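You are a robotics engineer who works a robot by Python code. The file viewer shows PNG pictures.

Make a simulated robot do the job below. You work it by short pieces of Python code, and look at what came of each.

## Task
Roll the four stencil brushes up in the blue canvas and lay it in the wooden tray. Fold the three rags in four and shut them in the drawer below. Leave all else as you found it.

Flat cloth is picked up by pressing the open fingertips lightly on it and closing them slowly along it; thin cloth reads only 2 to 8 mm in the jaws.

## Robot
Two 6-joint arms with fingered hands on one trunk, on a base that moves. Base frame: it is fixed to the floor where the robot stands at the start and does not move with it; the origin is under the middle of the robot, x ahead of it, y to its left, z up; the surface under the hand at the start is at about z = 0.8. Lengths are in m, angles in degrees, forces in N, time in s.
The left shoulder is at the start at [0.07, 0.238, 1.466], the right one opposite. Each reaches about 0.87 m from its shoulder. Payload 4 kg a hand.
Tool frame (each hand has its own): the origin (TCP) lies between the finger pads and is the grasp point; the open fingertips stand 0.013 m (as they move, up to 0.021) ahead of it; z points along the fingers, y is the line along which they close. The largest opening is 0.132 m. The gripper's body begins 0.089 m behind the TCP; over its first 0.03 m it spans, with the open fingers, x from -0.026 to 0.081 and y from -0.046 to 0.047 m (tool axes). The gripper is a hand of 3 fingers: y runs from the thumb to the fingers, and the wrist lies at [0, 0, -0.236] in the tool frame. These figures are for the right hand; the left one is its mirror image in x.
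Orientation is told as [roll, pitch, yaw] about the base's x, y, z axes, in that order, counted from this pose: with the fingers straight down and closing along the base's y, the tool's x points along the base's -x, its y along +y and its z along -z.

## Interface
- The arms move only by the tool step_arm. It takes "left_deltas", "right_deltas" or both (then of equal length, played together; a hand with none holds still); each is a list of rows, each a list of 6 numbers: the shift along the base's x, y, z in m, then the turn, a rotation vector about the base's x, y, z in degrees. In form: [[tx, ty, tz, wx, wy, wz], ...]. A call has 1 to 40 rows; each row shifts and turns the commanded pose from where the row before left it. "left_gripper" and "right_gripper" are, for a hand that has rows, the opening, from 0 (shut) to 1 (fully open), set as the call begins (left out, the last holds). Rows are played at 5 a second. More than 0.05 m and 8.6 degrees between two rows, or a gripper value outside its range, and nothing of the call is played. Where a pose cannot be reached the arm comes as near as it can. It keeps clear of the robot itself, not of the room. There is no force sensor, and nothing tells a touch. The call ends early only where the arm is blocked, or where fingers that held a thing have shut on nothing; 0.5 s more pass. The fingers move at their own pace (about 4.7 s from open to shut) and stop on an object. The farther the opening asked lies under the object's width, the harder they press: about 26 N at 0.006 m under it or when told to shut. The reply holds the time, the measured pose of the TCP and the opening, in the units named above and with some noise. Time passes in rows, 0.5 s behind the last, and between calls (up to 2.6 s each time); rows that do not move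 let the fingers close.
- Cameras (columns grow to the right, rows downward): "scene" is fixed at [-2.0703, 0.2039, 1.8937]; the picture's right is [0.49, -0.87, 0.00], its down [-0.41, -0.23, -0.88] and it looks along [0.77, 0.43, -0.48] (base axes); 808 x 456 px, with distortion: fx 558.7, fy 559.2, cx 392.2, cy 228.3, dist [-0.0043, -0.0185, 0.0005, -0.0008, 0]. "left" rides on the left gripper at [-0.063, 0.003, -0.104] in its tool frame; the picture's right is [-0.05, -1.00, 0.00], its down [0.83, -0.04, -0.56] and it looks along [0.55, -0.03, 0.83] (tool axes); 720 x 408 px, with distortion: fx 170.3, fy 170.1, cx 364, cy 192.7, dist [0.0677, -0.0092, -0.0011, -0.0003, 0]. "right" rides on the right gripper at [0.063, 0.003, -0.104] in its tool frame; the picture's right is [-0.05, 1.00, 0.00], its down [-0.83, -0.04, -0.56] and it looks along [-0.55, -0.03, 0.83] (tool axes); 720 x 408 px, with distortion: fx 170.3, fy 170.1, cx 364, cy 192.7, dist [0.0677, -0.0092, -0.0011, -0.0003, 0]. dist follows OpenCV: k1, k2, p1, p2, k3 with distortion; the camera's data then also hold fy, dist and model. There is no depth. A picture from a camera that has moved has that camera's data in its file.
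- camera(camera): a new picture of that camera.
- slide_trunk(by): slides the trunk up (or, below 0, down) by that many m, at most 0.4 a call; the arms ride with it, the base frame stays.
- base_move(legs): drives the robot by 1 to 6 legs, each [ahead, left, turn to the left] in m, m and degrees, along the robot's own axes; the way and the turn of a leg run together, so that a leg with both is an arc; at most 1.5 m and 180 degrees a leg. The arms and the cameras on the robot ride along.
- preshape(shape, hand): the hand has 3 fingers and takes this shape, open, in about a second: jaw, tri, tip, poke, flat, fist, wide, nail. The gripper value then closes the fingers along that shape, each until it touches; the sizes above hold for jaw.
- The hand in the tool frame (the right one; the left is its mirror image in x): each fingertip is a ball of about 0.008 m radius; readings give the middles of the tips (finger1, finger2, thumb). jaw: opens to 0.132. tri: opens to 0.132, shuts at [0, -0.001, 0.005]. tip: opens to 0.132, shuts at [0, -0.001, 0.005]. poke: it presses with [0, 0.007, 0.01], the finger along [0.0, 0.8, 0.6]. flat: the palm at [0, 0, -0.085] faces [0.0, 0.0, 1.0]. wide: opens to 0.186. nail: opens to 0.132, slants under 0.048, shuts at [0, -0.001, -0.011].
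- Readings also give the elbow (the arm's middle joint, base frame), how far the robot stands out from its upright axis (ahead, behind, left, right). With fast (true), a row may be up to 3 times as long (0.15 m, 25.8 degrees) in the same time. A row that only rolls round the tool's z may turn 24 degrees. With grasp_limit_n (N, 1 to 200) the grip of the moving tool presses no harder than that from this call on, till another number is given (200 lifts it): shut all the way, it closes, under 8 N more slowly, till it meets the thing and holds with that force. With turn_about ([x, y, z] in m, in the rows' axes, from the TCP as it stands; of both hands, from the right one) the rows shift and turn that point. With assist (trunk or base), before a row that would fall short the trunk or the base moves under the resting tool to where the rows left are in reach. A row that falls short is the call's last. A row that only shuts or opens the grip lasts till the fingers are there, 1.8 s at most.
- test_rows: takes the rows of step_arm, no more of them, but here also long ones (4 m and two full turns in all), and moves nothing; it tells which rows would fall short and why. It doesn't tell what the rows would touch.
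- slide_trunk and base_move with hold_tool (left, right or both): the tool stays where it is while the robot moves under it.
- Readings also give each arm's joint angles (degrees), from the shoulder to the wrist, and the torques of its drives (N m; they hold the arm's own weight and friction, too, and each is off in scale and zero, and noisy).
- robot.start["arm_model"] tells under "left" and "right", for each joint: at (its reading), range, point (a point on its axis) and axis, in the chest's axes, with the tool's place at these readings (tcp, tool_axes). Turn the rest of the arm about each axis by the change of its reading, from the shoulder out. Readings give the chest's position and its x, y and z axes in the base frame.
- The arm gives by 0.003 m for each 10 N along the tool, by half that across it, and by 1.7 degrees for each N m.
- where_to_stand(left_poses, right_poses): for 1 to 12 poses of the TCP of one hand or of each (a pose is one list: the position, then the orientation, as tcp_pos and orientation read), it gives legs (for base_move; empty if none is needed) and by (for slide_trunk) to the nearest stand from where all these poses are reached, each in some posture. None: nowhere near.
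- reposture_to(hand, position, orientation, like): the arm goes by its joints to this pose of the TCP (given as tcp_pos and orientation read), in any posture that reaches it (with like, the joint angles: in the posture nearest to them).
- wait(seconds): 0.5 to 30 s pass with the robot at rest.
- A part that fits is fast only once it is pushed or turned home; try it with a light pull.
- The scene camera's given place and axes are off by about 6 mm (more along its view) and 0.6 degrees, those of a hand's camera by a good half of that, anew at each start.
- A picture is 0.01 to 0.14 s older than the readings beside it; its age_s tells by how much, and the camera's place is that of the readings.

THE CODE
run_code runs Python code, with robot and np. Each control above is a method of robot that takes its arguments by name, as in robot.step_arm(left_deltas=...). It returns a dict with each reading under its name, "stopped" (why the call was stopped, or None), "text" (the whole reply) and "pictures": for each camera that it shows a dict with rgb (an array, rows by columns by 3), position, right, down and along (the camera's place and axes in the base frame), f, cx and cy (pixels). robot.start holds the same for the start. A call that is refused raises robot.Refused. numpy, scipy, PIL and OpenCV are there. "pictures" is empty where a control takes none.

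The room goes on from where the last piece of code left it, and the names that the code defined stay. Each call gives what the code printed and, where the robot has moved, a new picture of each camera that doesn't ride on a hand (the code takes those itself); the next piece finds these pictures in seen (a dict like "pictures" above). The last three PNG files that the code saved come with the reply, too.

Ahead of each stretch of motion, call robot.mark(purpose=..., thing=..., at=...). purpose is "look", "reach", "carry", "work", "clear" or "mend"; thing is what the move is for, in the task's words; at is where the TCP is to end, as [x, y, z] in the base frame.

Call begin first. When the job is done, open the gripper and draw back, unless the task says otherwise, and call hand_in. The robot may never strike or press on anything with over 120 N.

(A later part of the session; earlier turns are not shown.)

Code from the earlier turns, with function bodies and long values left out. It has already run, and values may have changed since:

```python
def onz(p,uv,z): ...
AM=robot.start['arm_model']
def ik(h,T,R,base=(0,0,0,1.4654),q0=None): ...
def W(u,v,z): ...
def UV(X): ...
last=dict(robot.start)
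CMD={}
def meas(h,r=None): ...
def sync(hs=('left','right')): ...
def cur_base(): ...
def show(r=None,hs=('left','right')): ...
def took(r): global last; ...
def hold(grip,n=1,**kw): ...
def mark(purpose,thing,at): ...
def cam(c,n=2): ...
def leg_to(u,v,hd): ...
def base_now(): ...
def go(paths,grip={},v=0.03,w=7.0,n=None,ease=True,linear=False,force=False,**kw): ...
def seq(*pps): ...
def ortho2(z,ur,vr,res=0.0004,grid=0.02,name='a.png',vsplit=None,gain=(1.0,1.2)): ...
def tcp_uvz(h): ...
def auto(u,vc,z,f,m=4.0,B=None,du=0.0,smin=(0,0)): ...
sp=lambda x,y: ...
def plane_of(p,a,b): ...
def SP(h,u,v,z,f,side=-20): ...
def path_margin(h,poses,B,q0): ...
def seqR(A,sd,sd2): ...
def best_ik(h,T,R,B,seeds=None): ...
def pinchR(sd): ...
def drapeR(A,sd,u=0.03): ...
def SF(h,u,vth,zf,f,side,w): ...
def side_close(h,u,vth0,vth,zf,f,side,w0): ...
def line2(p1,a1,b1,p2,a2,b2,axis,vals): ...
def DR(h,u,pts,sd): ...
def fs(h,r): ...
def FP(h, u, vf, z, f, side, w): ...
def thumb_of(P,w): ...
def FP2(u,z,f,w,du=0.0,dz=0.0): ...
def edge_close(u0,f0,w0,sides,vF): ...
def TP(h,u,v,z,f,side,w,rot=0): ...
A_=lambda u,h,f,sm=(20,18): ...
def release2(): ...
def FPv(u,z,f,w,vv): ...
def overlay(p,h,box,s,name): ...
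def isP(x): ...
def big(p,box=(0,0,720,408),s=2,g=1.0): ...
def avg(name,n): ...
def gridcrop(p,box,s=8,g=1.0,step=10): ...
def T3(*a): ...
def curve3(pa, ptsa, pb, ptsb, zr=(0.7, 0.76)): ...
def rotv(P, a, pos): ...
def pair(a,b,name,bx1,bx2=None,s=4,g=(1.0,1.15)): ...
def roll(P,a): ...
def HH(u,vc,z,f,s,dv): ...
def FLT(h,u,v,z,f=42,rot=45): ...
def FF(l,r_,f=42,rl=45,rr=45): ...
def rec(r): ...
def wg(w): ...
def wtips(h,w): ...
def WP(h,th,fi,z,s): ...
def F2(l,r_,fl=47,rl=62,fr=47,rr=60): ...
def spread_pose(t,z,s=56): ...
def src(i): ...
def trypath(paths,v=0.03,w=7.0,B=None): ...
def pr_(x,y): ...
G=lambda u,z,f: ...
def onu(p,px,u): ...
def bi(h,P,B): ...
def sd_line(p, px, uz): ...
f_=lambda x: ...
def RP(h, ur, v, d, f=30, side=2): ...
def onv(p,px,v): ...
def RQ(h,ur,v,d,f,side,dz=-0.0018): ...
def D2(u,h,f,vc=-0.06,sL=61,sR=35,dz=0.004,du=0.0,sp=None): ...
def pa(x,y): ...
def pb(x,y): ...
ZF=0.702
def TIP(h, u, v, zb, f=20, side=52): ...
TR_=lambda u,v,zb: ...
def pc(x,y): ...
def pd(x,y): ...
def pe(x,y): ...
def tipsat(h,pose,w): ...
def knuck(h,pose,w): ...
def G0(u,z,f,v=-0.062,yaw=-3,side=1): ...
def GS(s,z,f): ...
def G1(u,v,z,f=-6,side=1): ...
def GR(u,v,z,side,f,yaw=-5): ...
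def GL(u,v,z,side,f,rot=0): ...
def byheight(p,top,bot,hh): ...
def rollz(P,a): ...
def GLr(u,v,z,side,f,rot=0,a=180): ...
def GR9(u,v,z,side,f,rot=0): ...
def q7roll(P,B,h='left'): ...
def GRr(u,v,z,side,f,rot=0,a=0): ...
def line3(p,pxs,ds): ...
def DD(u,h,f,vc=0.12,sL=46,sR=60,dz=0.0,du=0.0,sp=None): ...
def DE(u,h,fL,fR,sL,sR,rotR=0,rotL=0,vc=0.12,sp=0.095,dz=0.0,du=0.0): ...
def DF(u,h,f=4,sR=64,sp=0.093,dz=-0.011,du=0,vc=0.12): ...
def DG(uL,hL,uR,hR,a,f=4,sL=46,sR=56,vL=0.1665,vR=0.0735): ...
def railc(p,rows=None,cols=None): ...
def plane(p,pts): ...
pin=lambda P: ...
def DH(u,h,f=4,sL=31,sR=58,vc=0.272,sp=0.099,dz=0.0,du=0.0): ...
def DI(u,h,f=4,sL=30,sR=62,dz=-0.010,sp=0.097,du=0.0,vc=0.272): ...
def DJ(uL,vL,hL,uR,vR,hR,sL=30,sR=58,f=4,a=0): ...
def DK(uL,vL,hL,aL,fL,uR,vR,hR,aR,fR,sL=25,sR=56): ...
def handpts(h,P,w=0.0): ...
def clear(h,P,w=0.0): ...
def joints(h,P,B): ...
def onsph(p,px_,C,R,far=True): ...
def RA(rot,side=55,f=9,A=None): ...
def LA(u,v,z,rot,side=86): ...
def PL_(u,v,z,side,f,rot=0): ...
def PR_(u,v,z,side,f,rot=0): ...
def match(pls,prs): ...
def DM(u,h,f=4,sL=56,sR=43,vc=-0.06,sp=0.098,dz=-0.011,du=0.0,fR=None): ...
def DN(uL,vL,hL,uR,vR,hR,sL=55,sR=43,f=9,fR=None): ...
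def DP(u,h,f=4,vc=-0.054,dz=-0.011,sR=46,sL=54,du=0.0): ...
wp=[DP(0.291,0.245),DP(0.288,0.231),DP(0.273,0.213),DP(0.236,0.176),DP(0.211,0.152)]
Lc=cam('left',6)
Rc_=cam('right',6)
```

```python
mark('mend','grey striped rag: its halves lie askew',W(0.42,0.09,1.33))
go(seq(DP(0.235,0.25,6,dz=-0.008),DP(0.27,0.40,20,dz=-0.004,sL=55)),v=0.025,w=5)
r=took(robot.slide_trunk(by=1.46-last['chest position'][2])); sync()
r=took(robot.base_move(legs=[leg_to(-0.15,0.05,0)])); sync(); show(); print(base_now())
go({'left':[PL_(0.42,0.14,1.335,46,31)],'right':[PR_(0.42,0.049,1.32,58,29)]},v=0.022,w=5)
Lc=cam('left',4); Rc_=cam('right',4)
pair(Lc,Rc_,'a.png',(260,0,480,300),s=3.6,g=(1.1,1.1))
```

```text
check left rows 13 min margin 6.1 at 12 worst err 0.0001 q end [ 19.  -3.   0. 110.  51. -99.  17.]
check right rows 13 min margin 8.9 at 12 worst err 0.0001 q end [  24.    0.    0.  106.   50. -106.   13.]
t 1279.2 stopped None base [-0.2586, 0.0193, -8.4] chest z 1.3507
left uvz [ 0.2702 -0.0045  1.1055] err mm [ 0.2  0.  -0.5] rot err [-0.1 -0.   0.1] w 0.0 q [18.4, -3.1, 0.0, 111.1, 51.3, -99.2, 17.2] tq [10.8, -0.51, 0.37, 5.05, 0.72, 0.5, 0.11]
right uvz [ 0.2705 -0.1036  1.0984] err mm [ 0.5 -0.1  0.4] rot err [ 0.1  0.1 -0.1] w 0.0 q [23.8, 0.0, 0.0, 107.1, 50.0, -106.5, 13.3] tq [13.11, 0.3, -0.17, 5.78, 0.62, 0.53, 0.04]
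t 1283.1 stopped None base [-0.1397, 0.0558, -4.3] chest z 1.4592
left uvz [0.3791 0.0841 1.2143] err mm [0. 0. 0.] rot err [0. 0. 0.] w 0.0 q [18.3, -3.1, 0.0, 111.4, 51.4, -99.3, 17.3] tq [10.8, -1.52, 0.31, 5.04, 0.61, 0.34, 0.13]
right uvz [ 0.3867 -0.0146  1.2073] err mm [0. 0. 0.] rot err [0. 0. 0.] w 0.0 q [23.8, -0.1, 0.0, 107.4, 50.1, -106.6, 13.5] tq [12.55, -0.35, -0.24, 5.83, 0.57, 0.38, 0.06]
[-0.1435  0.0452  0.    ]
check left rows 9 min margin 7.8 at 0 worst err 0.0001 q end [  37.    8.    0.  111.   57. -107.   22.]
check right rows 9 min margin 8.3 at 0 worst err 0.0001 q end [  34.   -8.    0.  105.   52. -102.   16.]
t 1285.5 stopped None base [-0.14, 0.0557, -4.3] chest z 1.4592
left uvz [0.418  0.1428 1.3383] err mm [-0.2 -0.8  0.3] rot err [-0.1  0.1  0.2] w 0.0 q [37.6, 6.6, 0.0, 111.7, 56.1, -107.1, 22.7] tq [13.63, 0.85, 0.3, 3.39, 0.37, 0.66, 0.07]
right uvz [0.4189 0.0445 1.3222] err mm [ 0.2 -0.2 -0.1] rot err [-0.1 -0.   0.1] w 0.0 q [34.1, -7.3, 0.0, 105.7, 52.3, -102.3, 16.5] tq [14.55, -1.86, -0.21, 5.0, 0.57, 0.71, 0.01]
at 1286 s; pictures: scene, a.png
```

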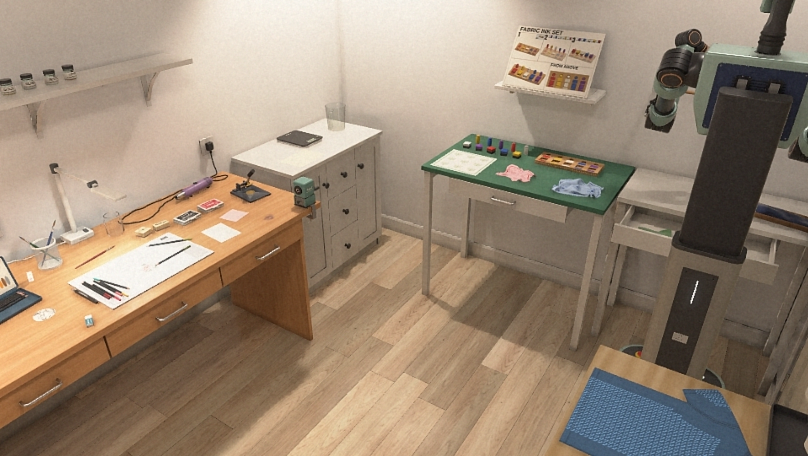

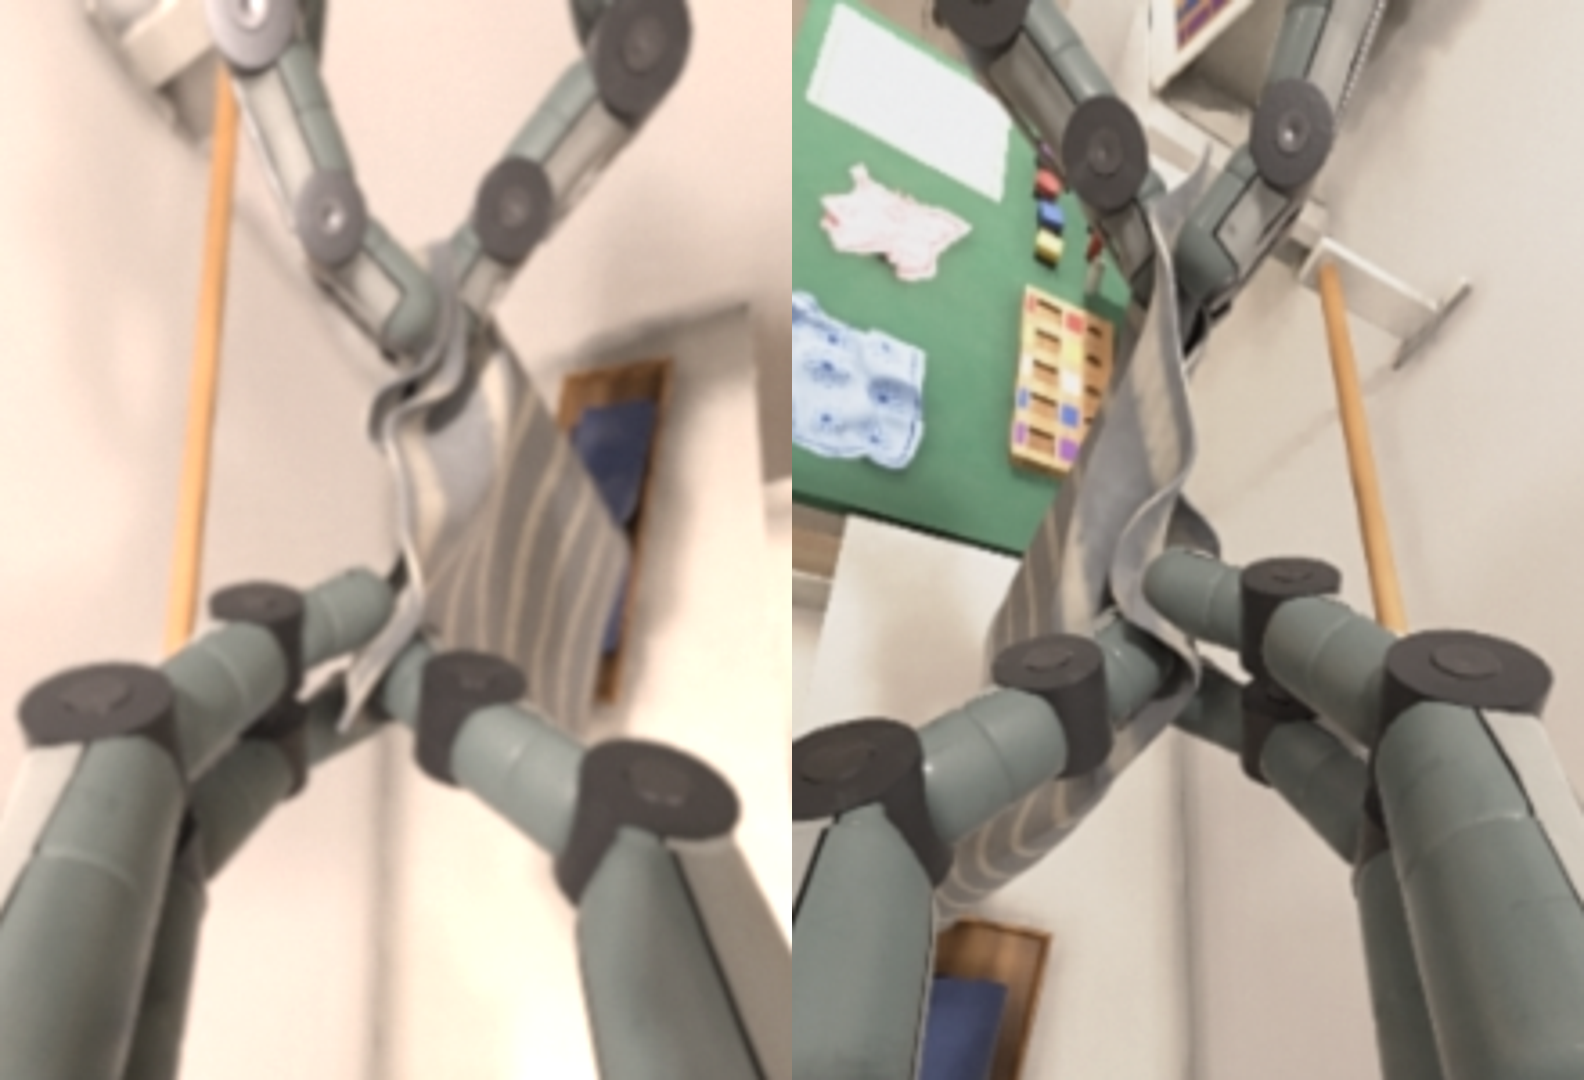

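```python
hold({'right':0.03},n=2)
pr=[GR9(0.412,0.005,1.335,60,26),GR9(0.415,-0.03,1.25,70,14),GR9(0.42,-0.035,1.14,80,0)]
print([joints('right',p,cur_base()) for p in pr])
go({'right':pr},{'right':0.045},v=0.025,w=6)
took(robot.wait(seconds=1.5))
Lc=cam('left',6); Rc_=cam('right',6)
gridcrop(Lc,(300,100,500,320),4.6,1.1,10).save('a.png'); gridcrop(Rc_,(260,0,460,280),4,1.15,10).save('b.png')
```

```text
t 1288.5 stopped None base [-0.14, 0.0557, -4.3] chest z 1.4592
right uvz [0.4187 0.0439 1.322 ] err mm [-0.  -0.8 -0.3] rot err [-0.1 -0.   0.1] w 0.0302 q [34.0, -7.1, 0.0, 105.8, 52.5, -102.3, 16.5] tq [14.68, -1.55, -0.23, 5.23, 0.53, 0.65, 0.03]
[(np.float64(13.2), [35, 1, 0, 105, 64, -102, 22], np.float64(-0.201), np.float64(-0.123)), (np.float64(19.8), [29, 10, 0, 91, 81, -95, 15], np.float64(-0.252), np.float64(-0.123)), (np.float64(20.7), [28, 9, 0, 64, 88, -94, 2], np.float64(-0.268), np.float64(-0.123))]
check right rows 12 min margin 10.9 at 0 worst err 0.0001 q end [ 28.   9.   0.  64.  88. -94.   2.]
t 1292.1 stopped None base [-0.14, 0.0557, -4.3] chest z 1.4592
right uvz [ 0.4207 -0.0355  1.1394] err mm [ 0.7 -0.5 -0.6] rot err [ 0.1 -0.   0. ] w 0.0445 q [28.5, 9.3, 0.0, 64.0, 88.5, -94.4, 1.9] tq [15.11, 1.69, -0.14, 6.15, 0.84, 0.0, -0.01]
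at 1294 s; pictures: scene, a.png, b.png
```

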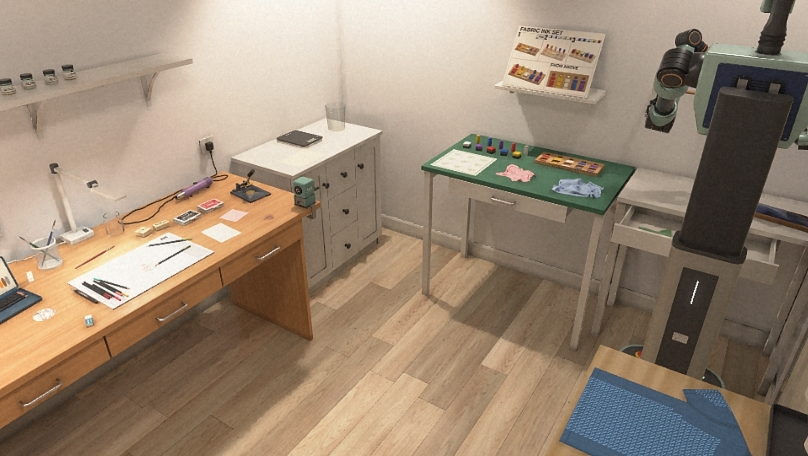

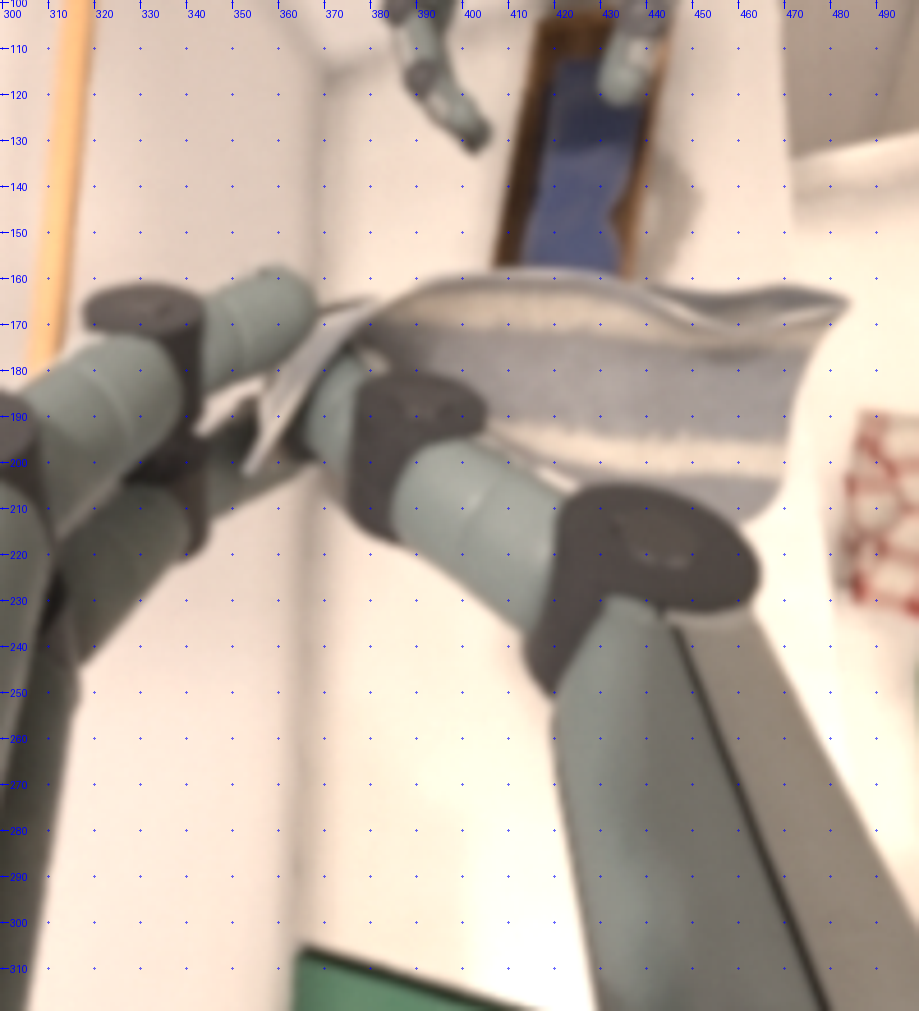

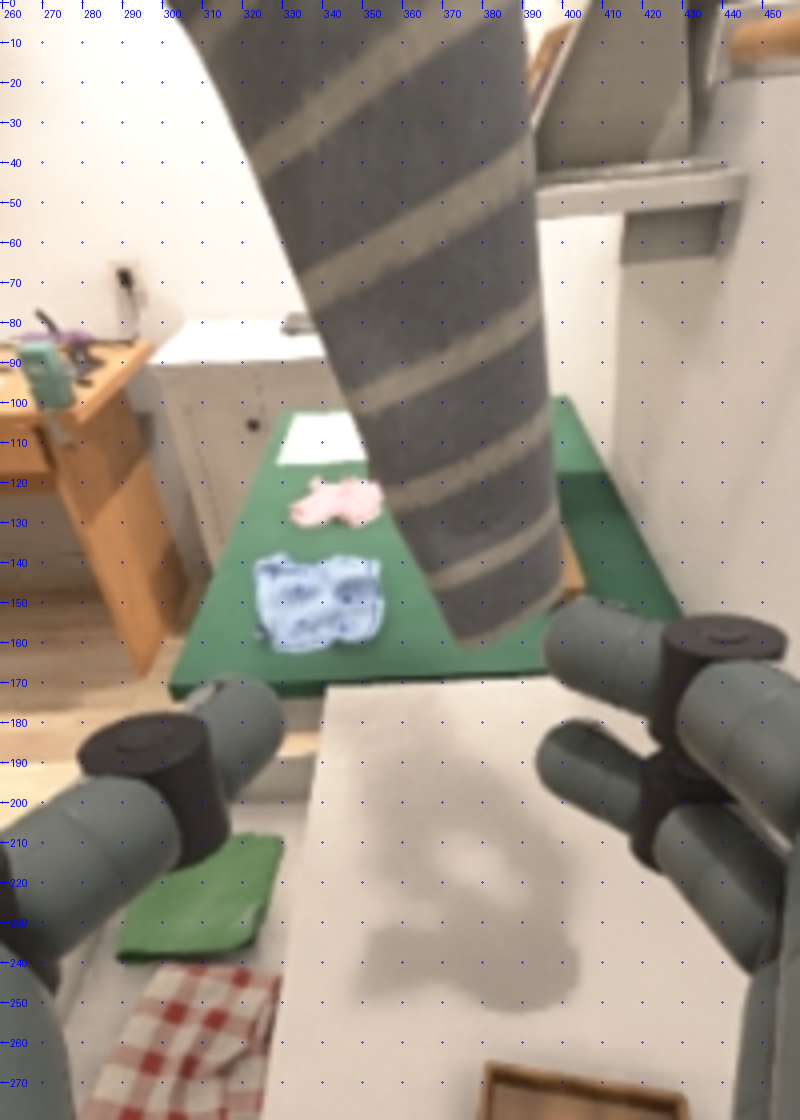

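```python
print(last["left joints allow a turn about the tool's z of"],AM['left']['range'])
big(Rc_,s=2,g=1.1).save('a.png')
print(T3((Lc,(484,165)),(Rc_,(290,-20))))
for v_ in (0.08,0.10,0.12,0.14): print(onv(Rc_,(375,161),v_).round(3),np.linalg.norm(W(*onv(Rc_,(375,161),v_))-pin(meas('left'))).round(3))
```

```text
Traceback (most recent call last):
  File "code534", line 1, in <module>
    print(last["left joints allow a turn about the tool's z of"],AM['left']['range'])
          ~~~~^^^^^^^^^^^^^^^^^^^^^^^^^^^^^^^^^^^^^^^^^^^^^^^^^^
KeyError: "left joints allow a turn about the tool's z of"
at 1294 s; pictures: none, as the robot has not moved
```

```python
print(AM['left']['range'],last['left_joint angles'])
big(Rc_,s=2,g=1.1).save('a.png')
for v_ in (0.08,0.10,0.12,0.14): print(onv(Rc_,(375,161),v_).round(3),np.linalg.norm(W(*onv(Rc_,(375,161),v_))-pin(meas('left'))).round(3))
for a in (-120,-90,-60,60,90,120):
    P=rollz(CMD['left'],a); q,e=ik('left',*P,cur_base(),np.array(last['left_joint angles'],float)); print(a,np.round(q),round(e,4))
print(robot.test_rows(left_deltas=[[0,0,0]+list(CMD['left'][1][:,2]*-20)]*7)['text'][:600])
```

```text
[[-66.0, 170.0], [-23.0, 147.0], [0.0, 0.0], [2.0, 144.0], [-164.0, 164.0], [-115.0, 115.0], [-172.0, 172.0]] [37.6, 6.7, 0.0, 111.7, 56.3, -107.1, 22.7]
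[0.435 0.08  1.081] 0.261
[0.436 0.1   1.068] 0.271
[0.437 0.12  1.055] 0.282
[0.438 0.14  1.042] 0.294
-120 [  37.    8.    0.  111.   57. -107.  142.] 0.0
-90 [  37.    8.    0.  111.   57. -107.  112.] 0.0001
-60 [  37.    8.    0.  111.   57. -107.   82.] 0.0
60 [  37.    8.    0.  111.   57. -107.  -38.] 0.0
90 [  37.    8.    0.  111.   57. -107.  -68.] 0.0
120 [  37.    8.    0.  111.   57. -107.  -98.] 0.0
every row is in reach
left fingertips at the last pose, as now bent (base frame): [[0.438, 0.115, 1.328], [0.418, 0.103, 1.332], [0.432, 0.105, 1.339]]
at 1297 s; pictures: scene, a.png
```

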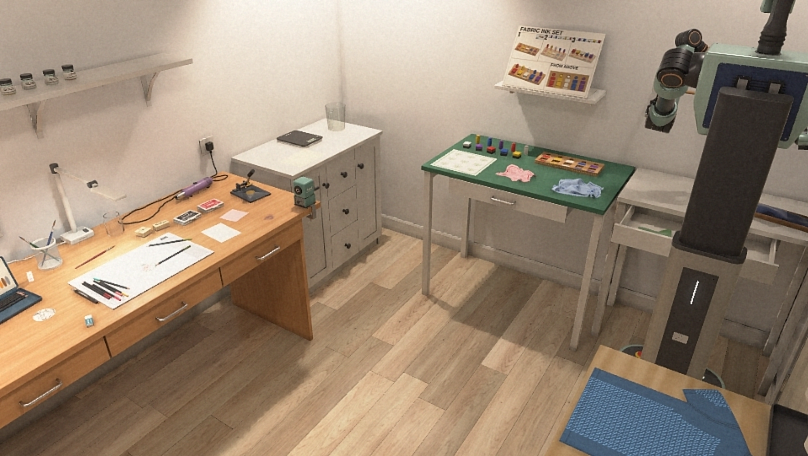

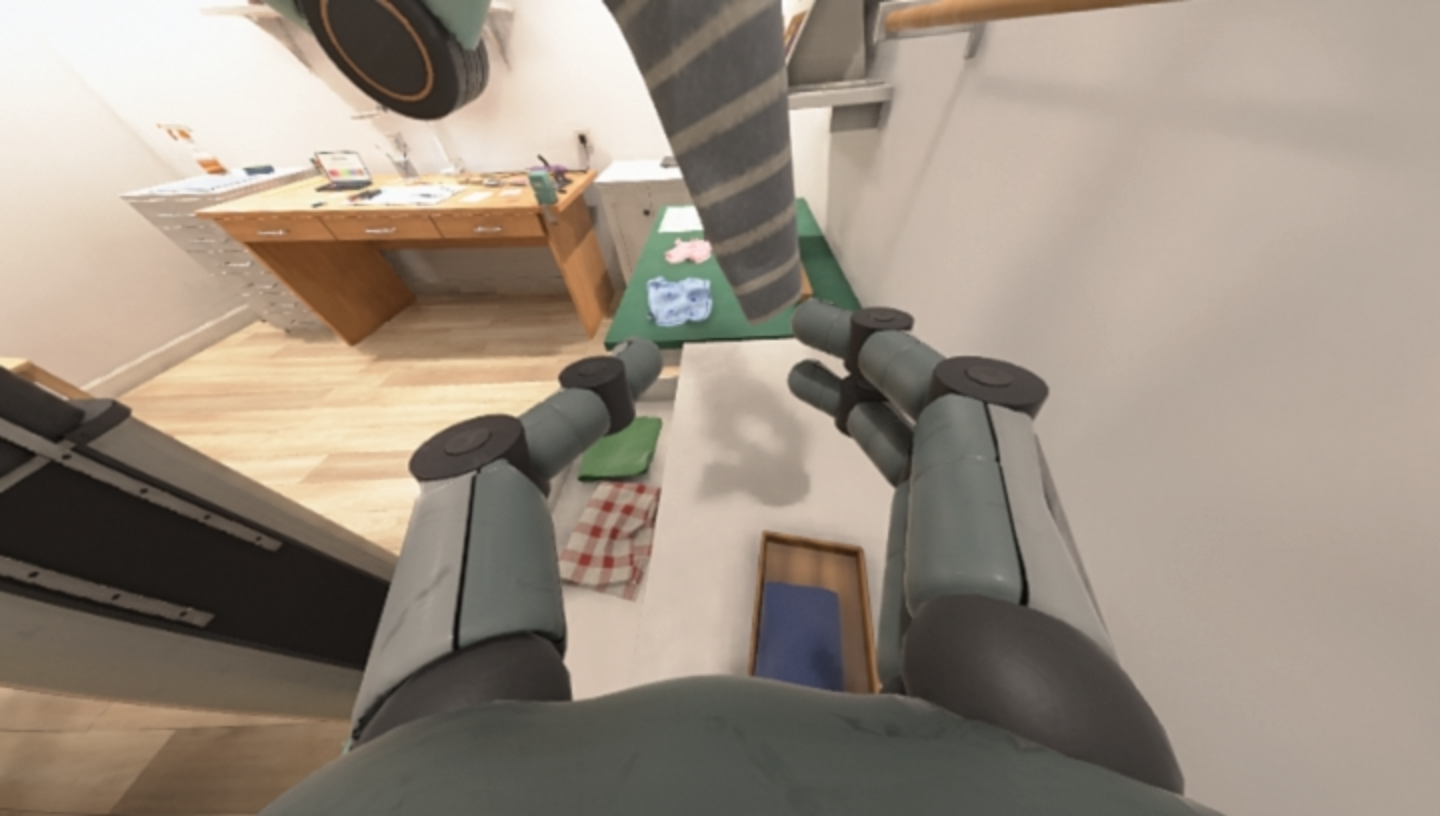

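```python
PL0=CMD['left']
go({'left':[rollz(PL0,-60),rollz(PL0,-120)]},v=0.02,w=8)
took(robot.wait(seconds=1.5))
Lc=cam('left',6); Rc_=cam('right',6)
big(Lc,(160,0,600,408),2.6,1.1).save('a.png'); gridcrop(Rc_,(290,0,470,200),5.5,1.25,10).save('b.png')
```

```text
check left rows 17 min margin 8.4 at 0 worst err 0.0001 q end [  37.    8.    0.  111.   57. -107.  142.]
t 1303.7 stopped None base [-0.14, 0.0557, -4.3] chest z 1.4592
left uvz [0.4184 0.1428 1.3383] err mm [ 0.2 -0.8  0.3] rot err [0.  0.  0.1] w 0.0 q [37.7, 6.6, 0.0, 111.5, 56.2, -107.2, 142.5] tq [13.65, 1.62, 0.35, 3.86, 0.48, 0.65, 0.1]
at 1306 s; pictures: scene, a.png, b.png
```

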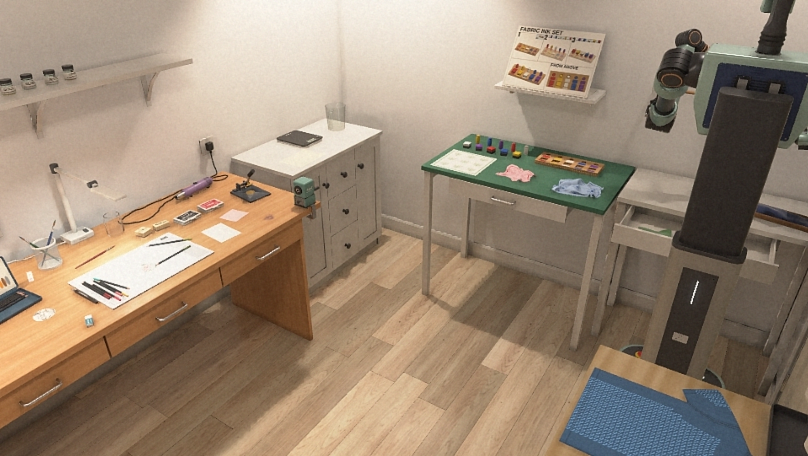

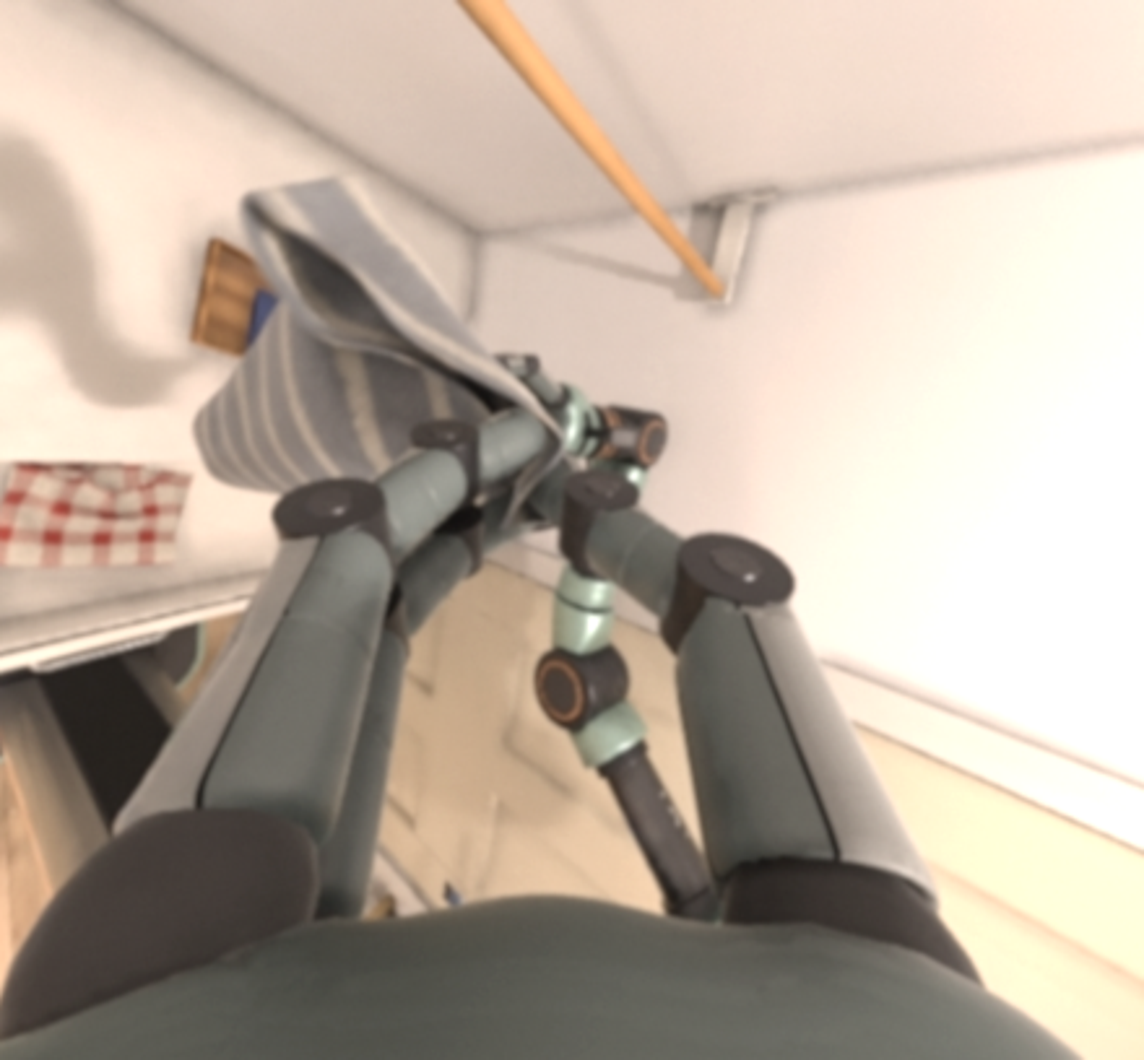

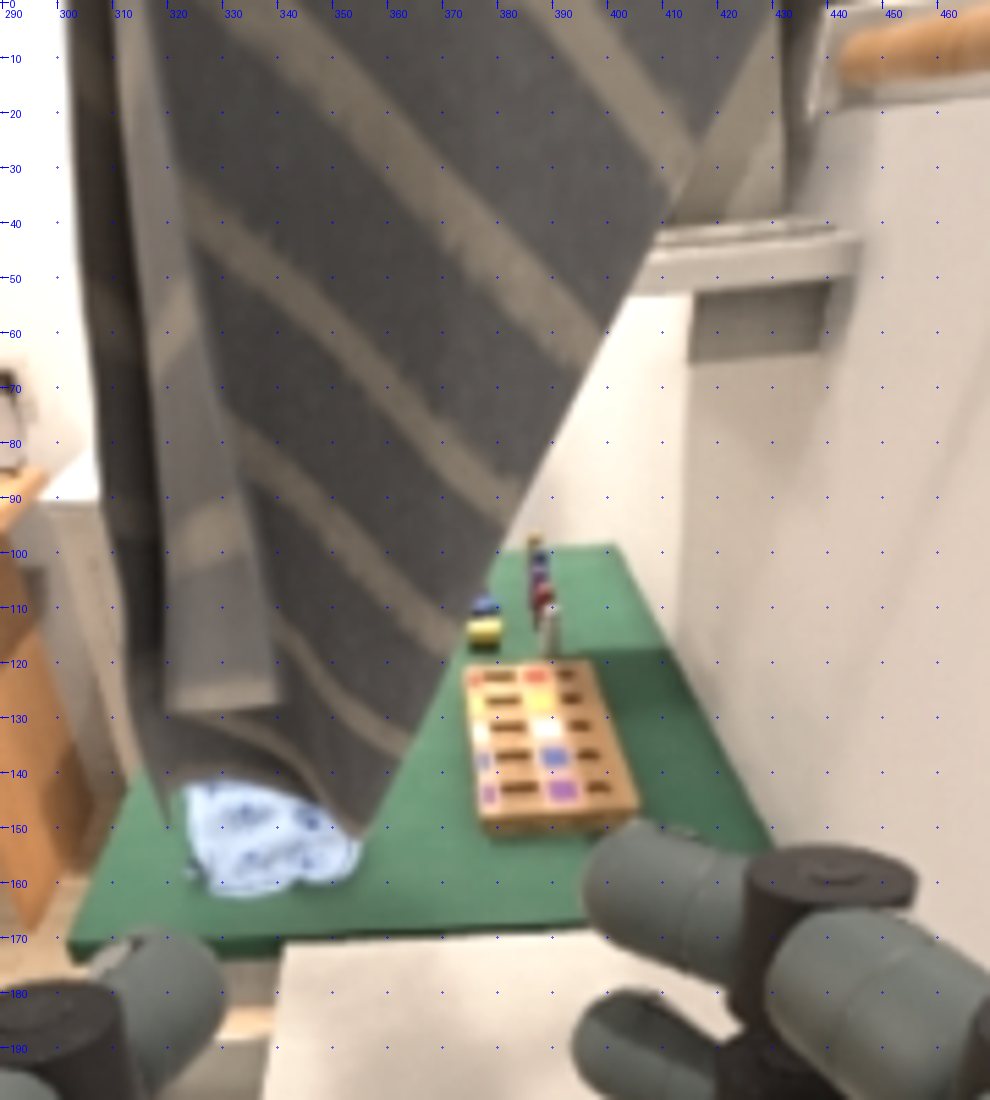

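```python
Lc=cam('left','L') if False else Lc
show()
```

```text
t 1305.2 stopped None base [-0.14, 0.0557, -4.3] chest z 1.4592
left uvz [0.4183 0.143  1.3383] err mm [ 0.  -0.6  0.3] rot err [ 0.1 -0.1 -0. ] w 0.0 q [37.7, 6.7, 0.0, 111.5, 56.3, -107.2, 142.4] tq [14.17, 1.05, 0.38, 3.59, 0.4, 0.58, 0.08]
right uvz [ 0.4207 -0.0353  1.1394] err mm [ 0.7 -0.3 -0.6] rot err [ 0.1 -0.   0. ] w 0.0445 q [28.5, 9.3, 0.0, 64.0, 88.5, -94.4, 1.9] tq [14.75, 2.21, -0.16, 6.45, 0.91, 0.02, 0.0]
at 1306 s; pictures: none, as the robot has not moved
```

```python
import inspect
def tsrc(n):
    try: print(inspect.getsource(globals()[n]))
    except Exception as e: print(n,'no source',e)
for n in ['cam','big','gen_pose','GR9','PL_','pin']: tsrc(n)
Lc=cam('left'); Rc_=cam('right'); Sc=cam('scene')
print(type(Lc), Lc.keys() if hasattr(Lc,'keys') else '')
big(Rc_).save('r.png') if hasattr(big(Rc_),'save') else print(type(big(Rc_)))
```

```text
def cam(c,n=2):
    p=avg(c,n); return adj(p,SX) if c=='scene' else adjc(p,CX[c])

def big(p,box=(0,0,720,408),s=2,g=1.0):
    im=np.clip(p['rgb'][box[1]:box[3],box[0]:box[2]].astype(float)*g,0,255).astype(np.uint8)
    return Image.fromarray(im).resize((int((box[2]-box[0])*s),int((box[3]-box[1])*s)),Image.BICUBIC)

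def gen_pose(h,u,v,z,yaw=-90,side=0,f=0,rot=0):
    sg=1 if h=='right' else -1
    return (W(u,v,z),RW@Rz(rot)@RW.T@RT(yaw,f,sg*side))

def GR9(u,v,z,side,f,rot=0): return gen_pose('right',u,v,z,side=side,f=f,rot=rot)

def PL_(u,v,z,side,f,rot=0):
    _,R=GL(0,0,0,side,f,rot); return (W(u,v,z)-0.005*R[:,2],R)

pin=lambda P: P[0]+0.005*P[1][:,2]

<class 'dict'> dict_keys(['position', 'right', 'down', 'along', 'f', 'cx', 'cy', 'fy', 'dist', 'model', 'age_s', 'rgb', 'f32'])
at 1306 s; pictures: r.png
```

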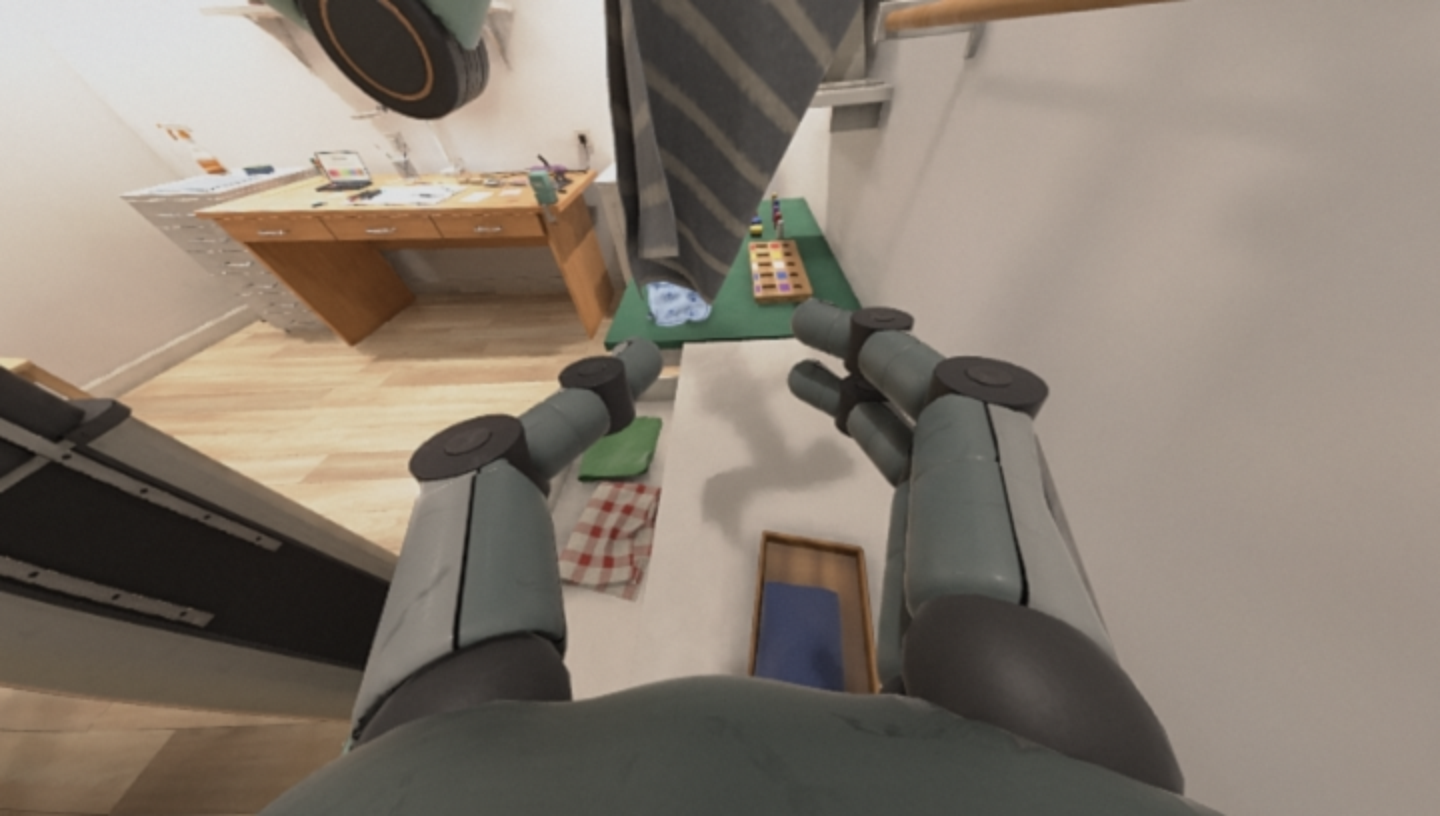

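```python
gridcrop(Rc_,(280,0,440,170),s=6,g=1.5,step=10).save('r.png')
big(Lc,g=1.2).save('l.png')
big(Sc,(0,0,808,456),2).save('s.png')
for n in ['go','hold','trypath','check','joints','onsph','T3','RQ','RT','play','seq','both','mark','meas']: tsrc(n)
```

```text
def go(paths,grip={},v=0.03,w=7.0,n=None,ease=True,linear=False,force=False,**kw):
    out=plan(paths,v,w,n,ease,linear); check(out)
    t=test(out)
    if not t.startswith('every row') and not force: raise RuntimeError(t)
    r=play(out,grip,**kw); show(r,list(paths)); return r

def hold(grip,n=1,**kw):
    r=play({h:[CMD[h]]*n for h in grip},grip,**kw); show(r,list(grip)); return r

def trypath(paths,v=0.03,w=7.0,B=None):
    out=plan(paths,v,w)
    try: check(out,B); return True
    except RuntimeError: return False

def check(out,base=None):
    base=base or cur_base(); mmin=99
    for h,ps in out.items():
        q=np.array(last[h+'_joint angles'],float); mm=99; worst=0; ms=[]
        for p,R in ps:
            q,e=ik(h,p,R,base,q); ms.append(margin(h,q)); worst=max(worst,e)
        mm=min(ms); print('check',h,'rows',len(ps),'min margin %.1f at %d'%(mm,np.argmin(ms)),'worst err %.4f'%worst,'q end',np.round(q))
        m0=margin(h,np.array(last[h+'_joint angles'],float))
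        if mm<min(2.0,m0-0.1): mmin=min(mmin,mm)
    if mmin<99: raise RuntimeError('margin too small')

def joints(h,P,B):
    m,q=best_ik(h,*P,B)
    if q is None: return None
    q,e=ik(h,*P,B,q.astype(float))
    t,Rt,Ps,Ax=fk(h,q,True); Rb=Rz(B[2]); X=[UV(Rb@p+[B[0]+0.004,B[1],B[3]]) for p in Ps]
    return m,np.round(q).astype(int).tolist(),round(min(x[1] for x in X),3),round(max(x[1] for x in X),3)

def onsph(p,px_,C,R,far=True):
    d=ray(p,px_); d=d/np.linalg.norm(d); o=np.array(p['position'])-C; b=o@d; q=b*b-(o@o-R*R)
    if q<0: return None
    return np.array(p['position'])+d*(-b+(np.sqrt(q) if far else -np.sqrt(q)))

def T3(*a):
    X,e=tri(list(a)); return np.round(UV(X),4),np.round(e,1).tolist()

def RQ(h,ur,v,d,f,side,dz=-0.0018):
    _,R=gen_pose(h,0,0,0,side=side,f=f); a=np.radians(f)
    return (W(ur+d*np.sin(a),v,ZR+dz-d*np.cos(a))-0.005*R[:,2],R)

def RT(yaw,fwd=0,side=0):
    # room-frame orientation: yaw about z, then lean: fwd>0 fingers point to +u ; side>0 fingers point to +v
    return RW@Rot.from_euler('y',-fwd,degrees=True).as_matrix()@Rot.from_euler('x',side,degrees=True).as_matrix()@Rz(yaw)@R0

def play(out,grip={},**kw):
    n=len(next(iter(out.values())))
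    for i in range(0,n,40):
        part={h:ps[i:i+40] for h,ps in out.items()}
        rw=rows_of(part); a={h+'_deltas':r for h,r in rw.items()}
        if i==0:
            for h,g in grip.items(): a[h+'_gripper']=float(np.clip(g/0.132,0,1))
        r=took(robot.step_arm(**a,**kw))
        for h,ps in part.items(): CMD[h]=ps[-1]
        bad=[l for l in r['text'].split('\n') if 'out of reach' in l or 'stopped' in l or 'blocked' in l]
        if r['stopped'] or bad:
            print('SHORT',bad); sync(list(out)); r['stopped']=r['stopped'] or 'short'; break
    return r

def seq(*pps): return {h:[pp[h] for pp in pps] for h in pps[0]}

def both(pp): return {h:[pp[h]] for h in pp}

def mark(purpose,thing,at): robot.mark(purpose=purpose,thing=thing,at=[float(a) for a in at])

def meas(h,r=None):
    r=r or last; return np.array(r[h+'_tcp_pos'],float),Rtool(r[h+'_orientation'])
at 1306 s; pictures: r.png, l.png, s.png
```

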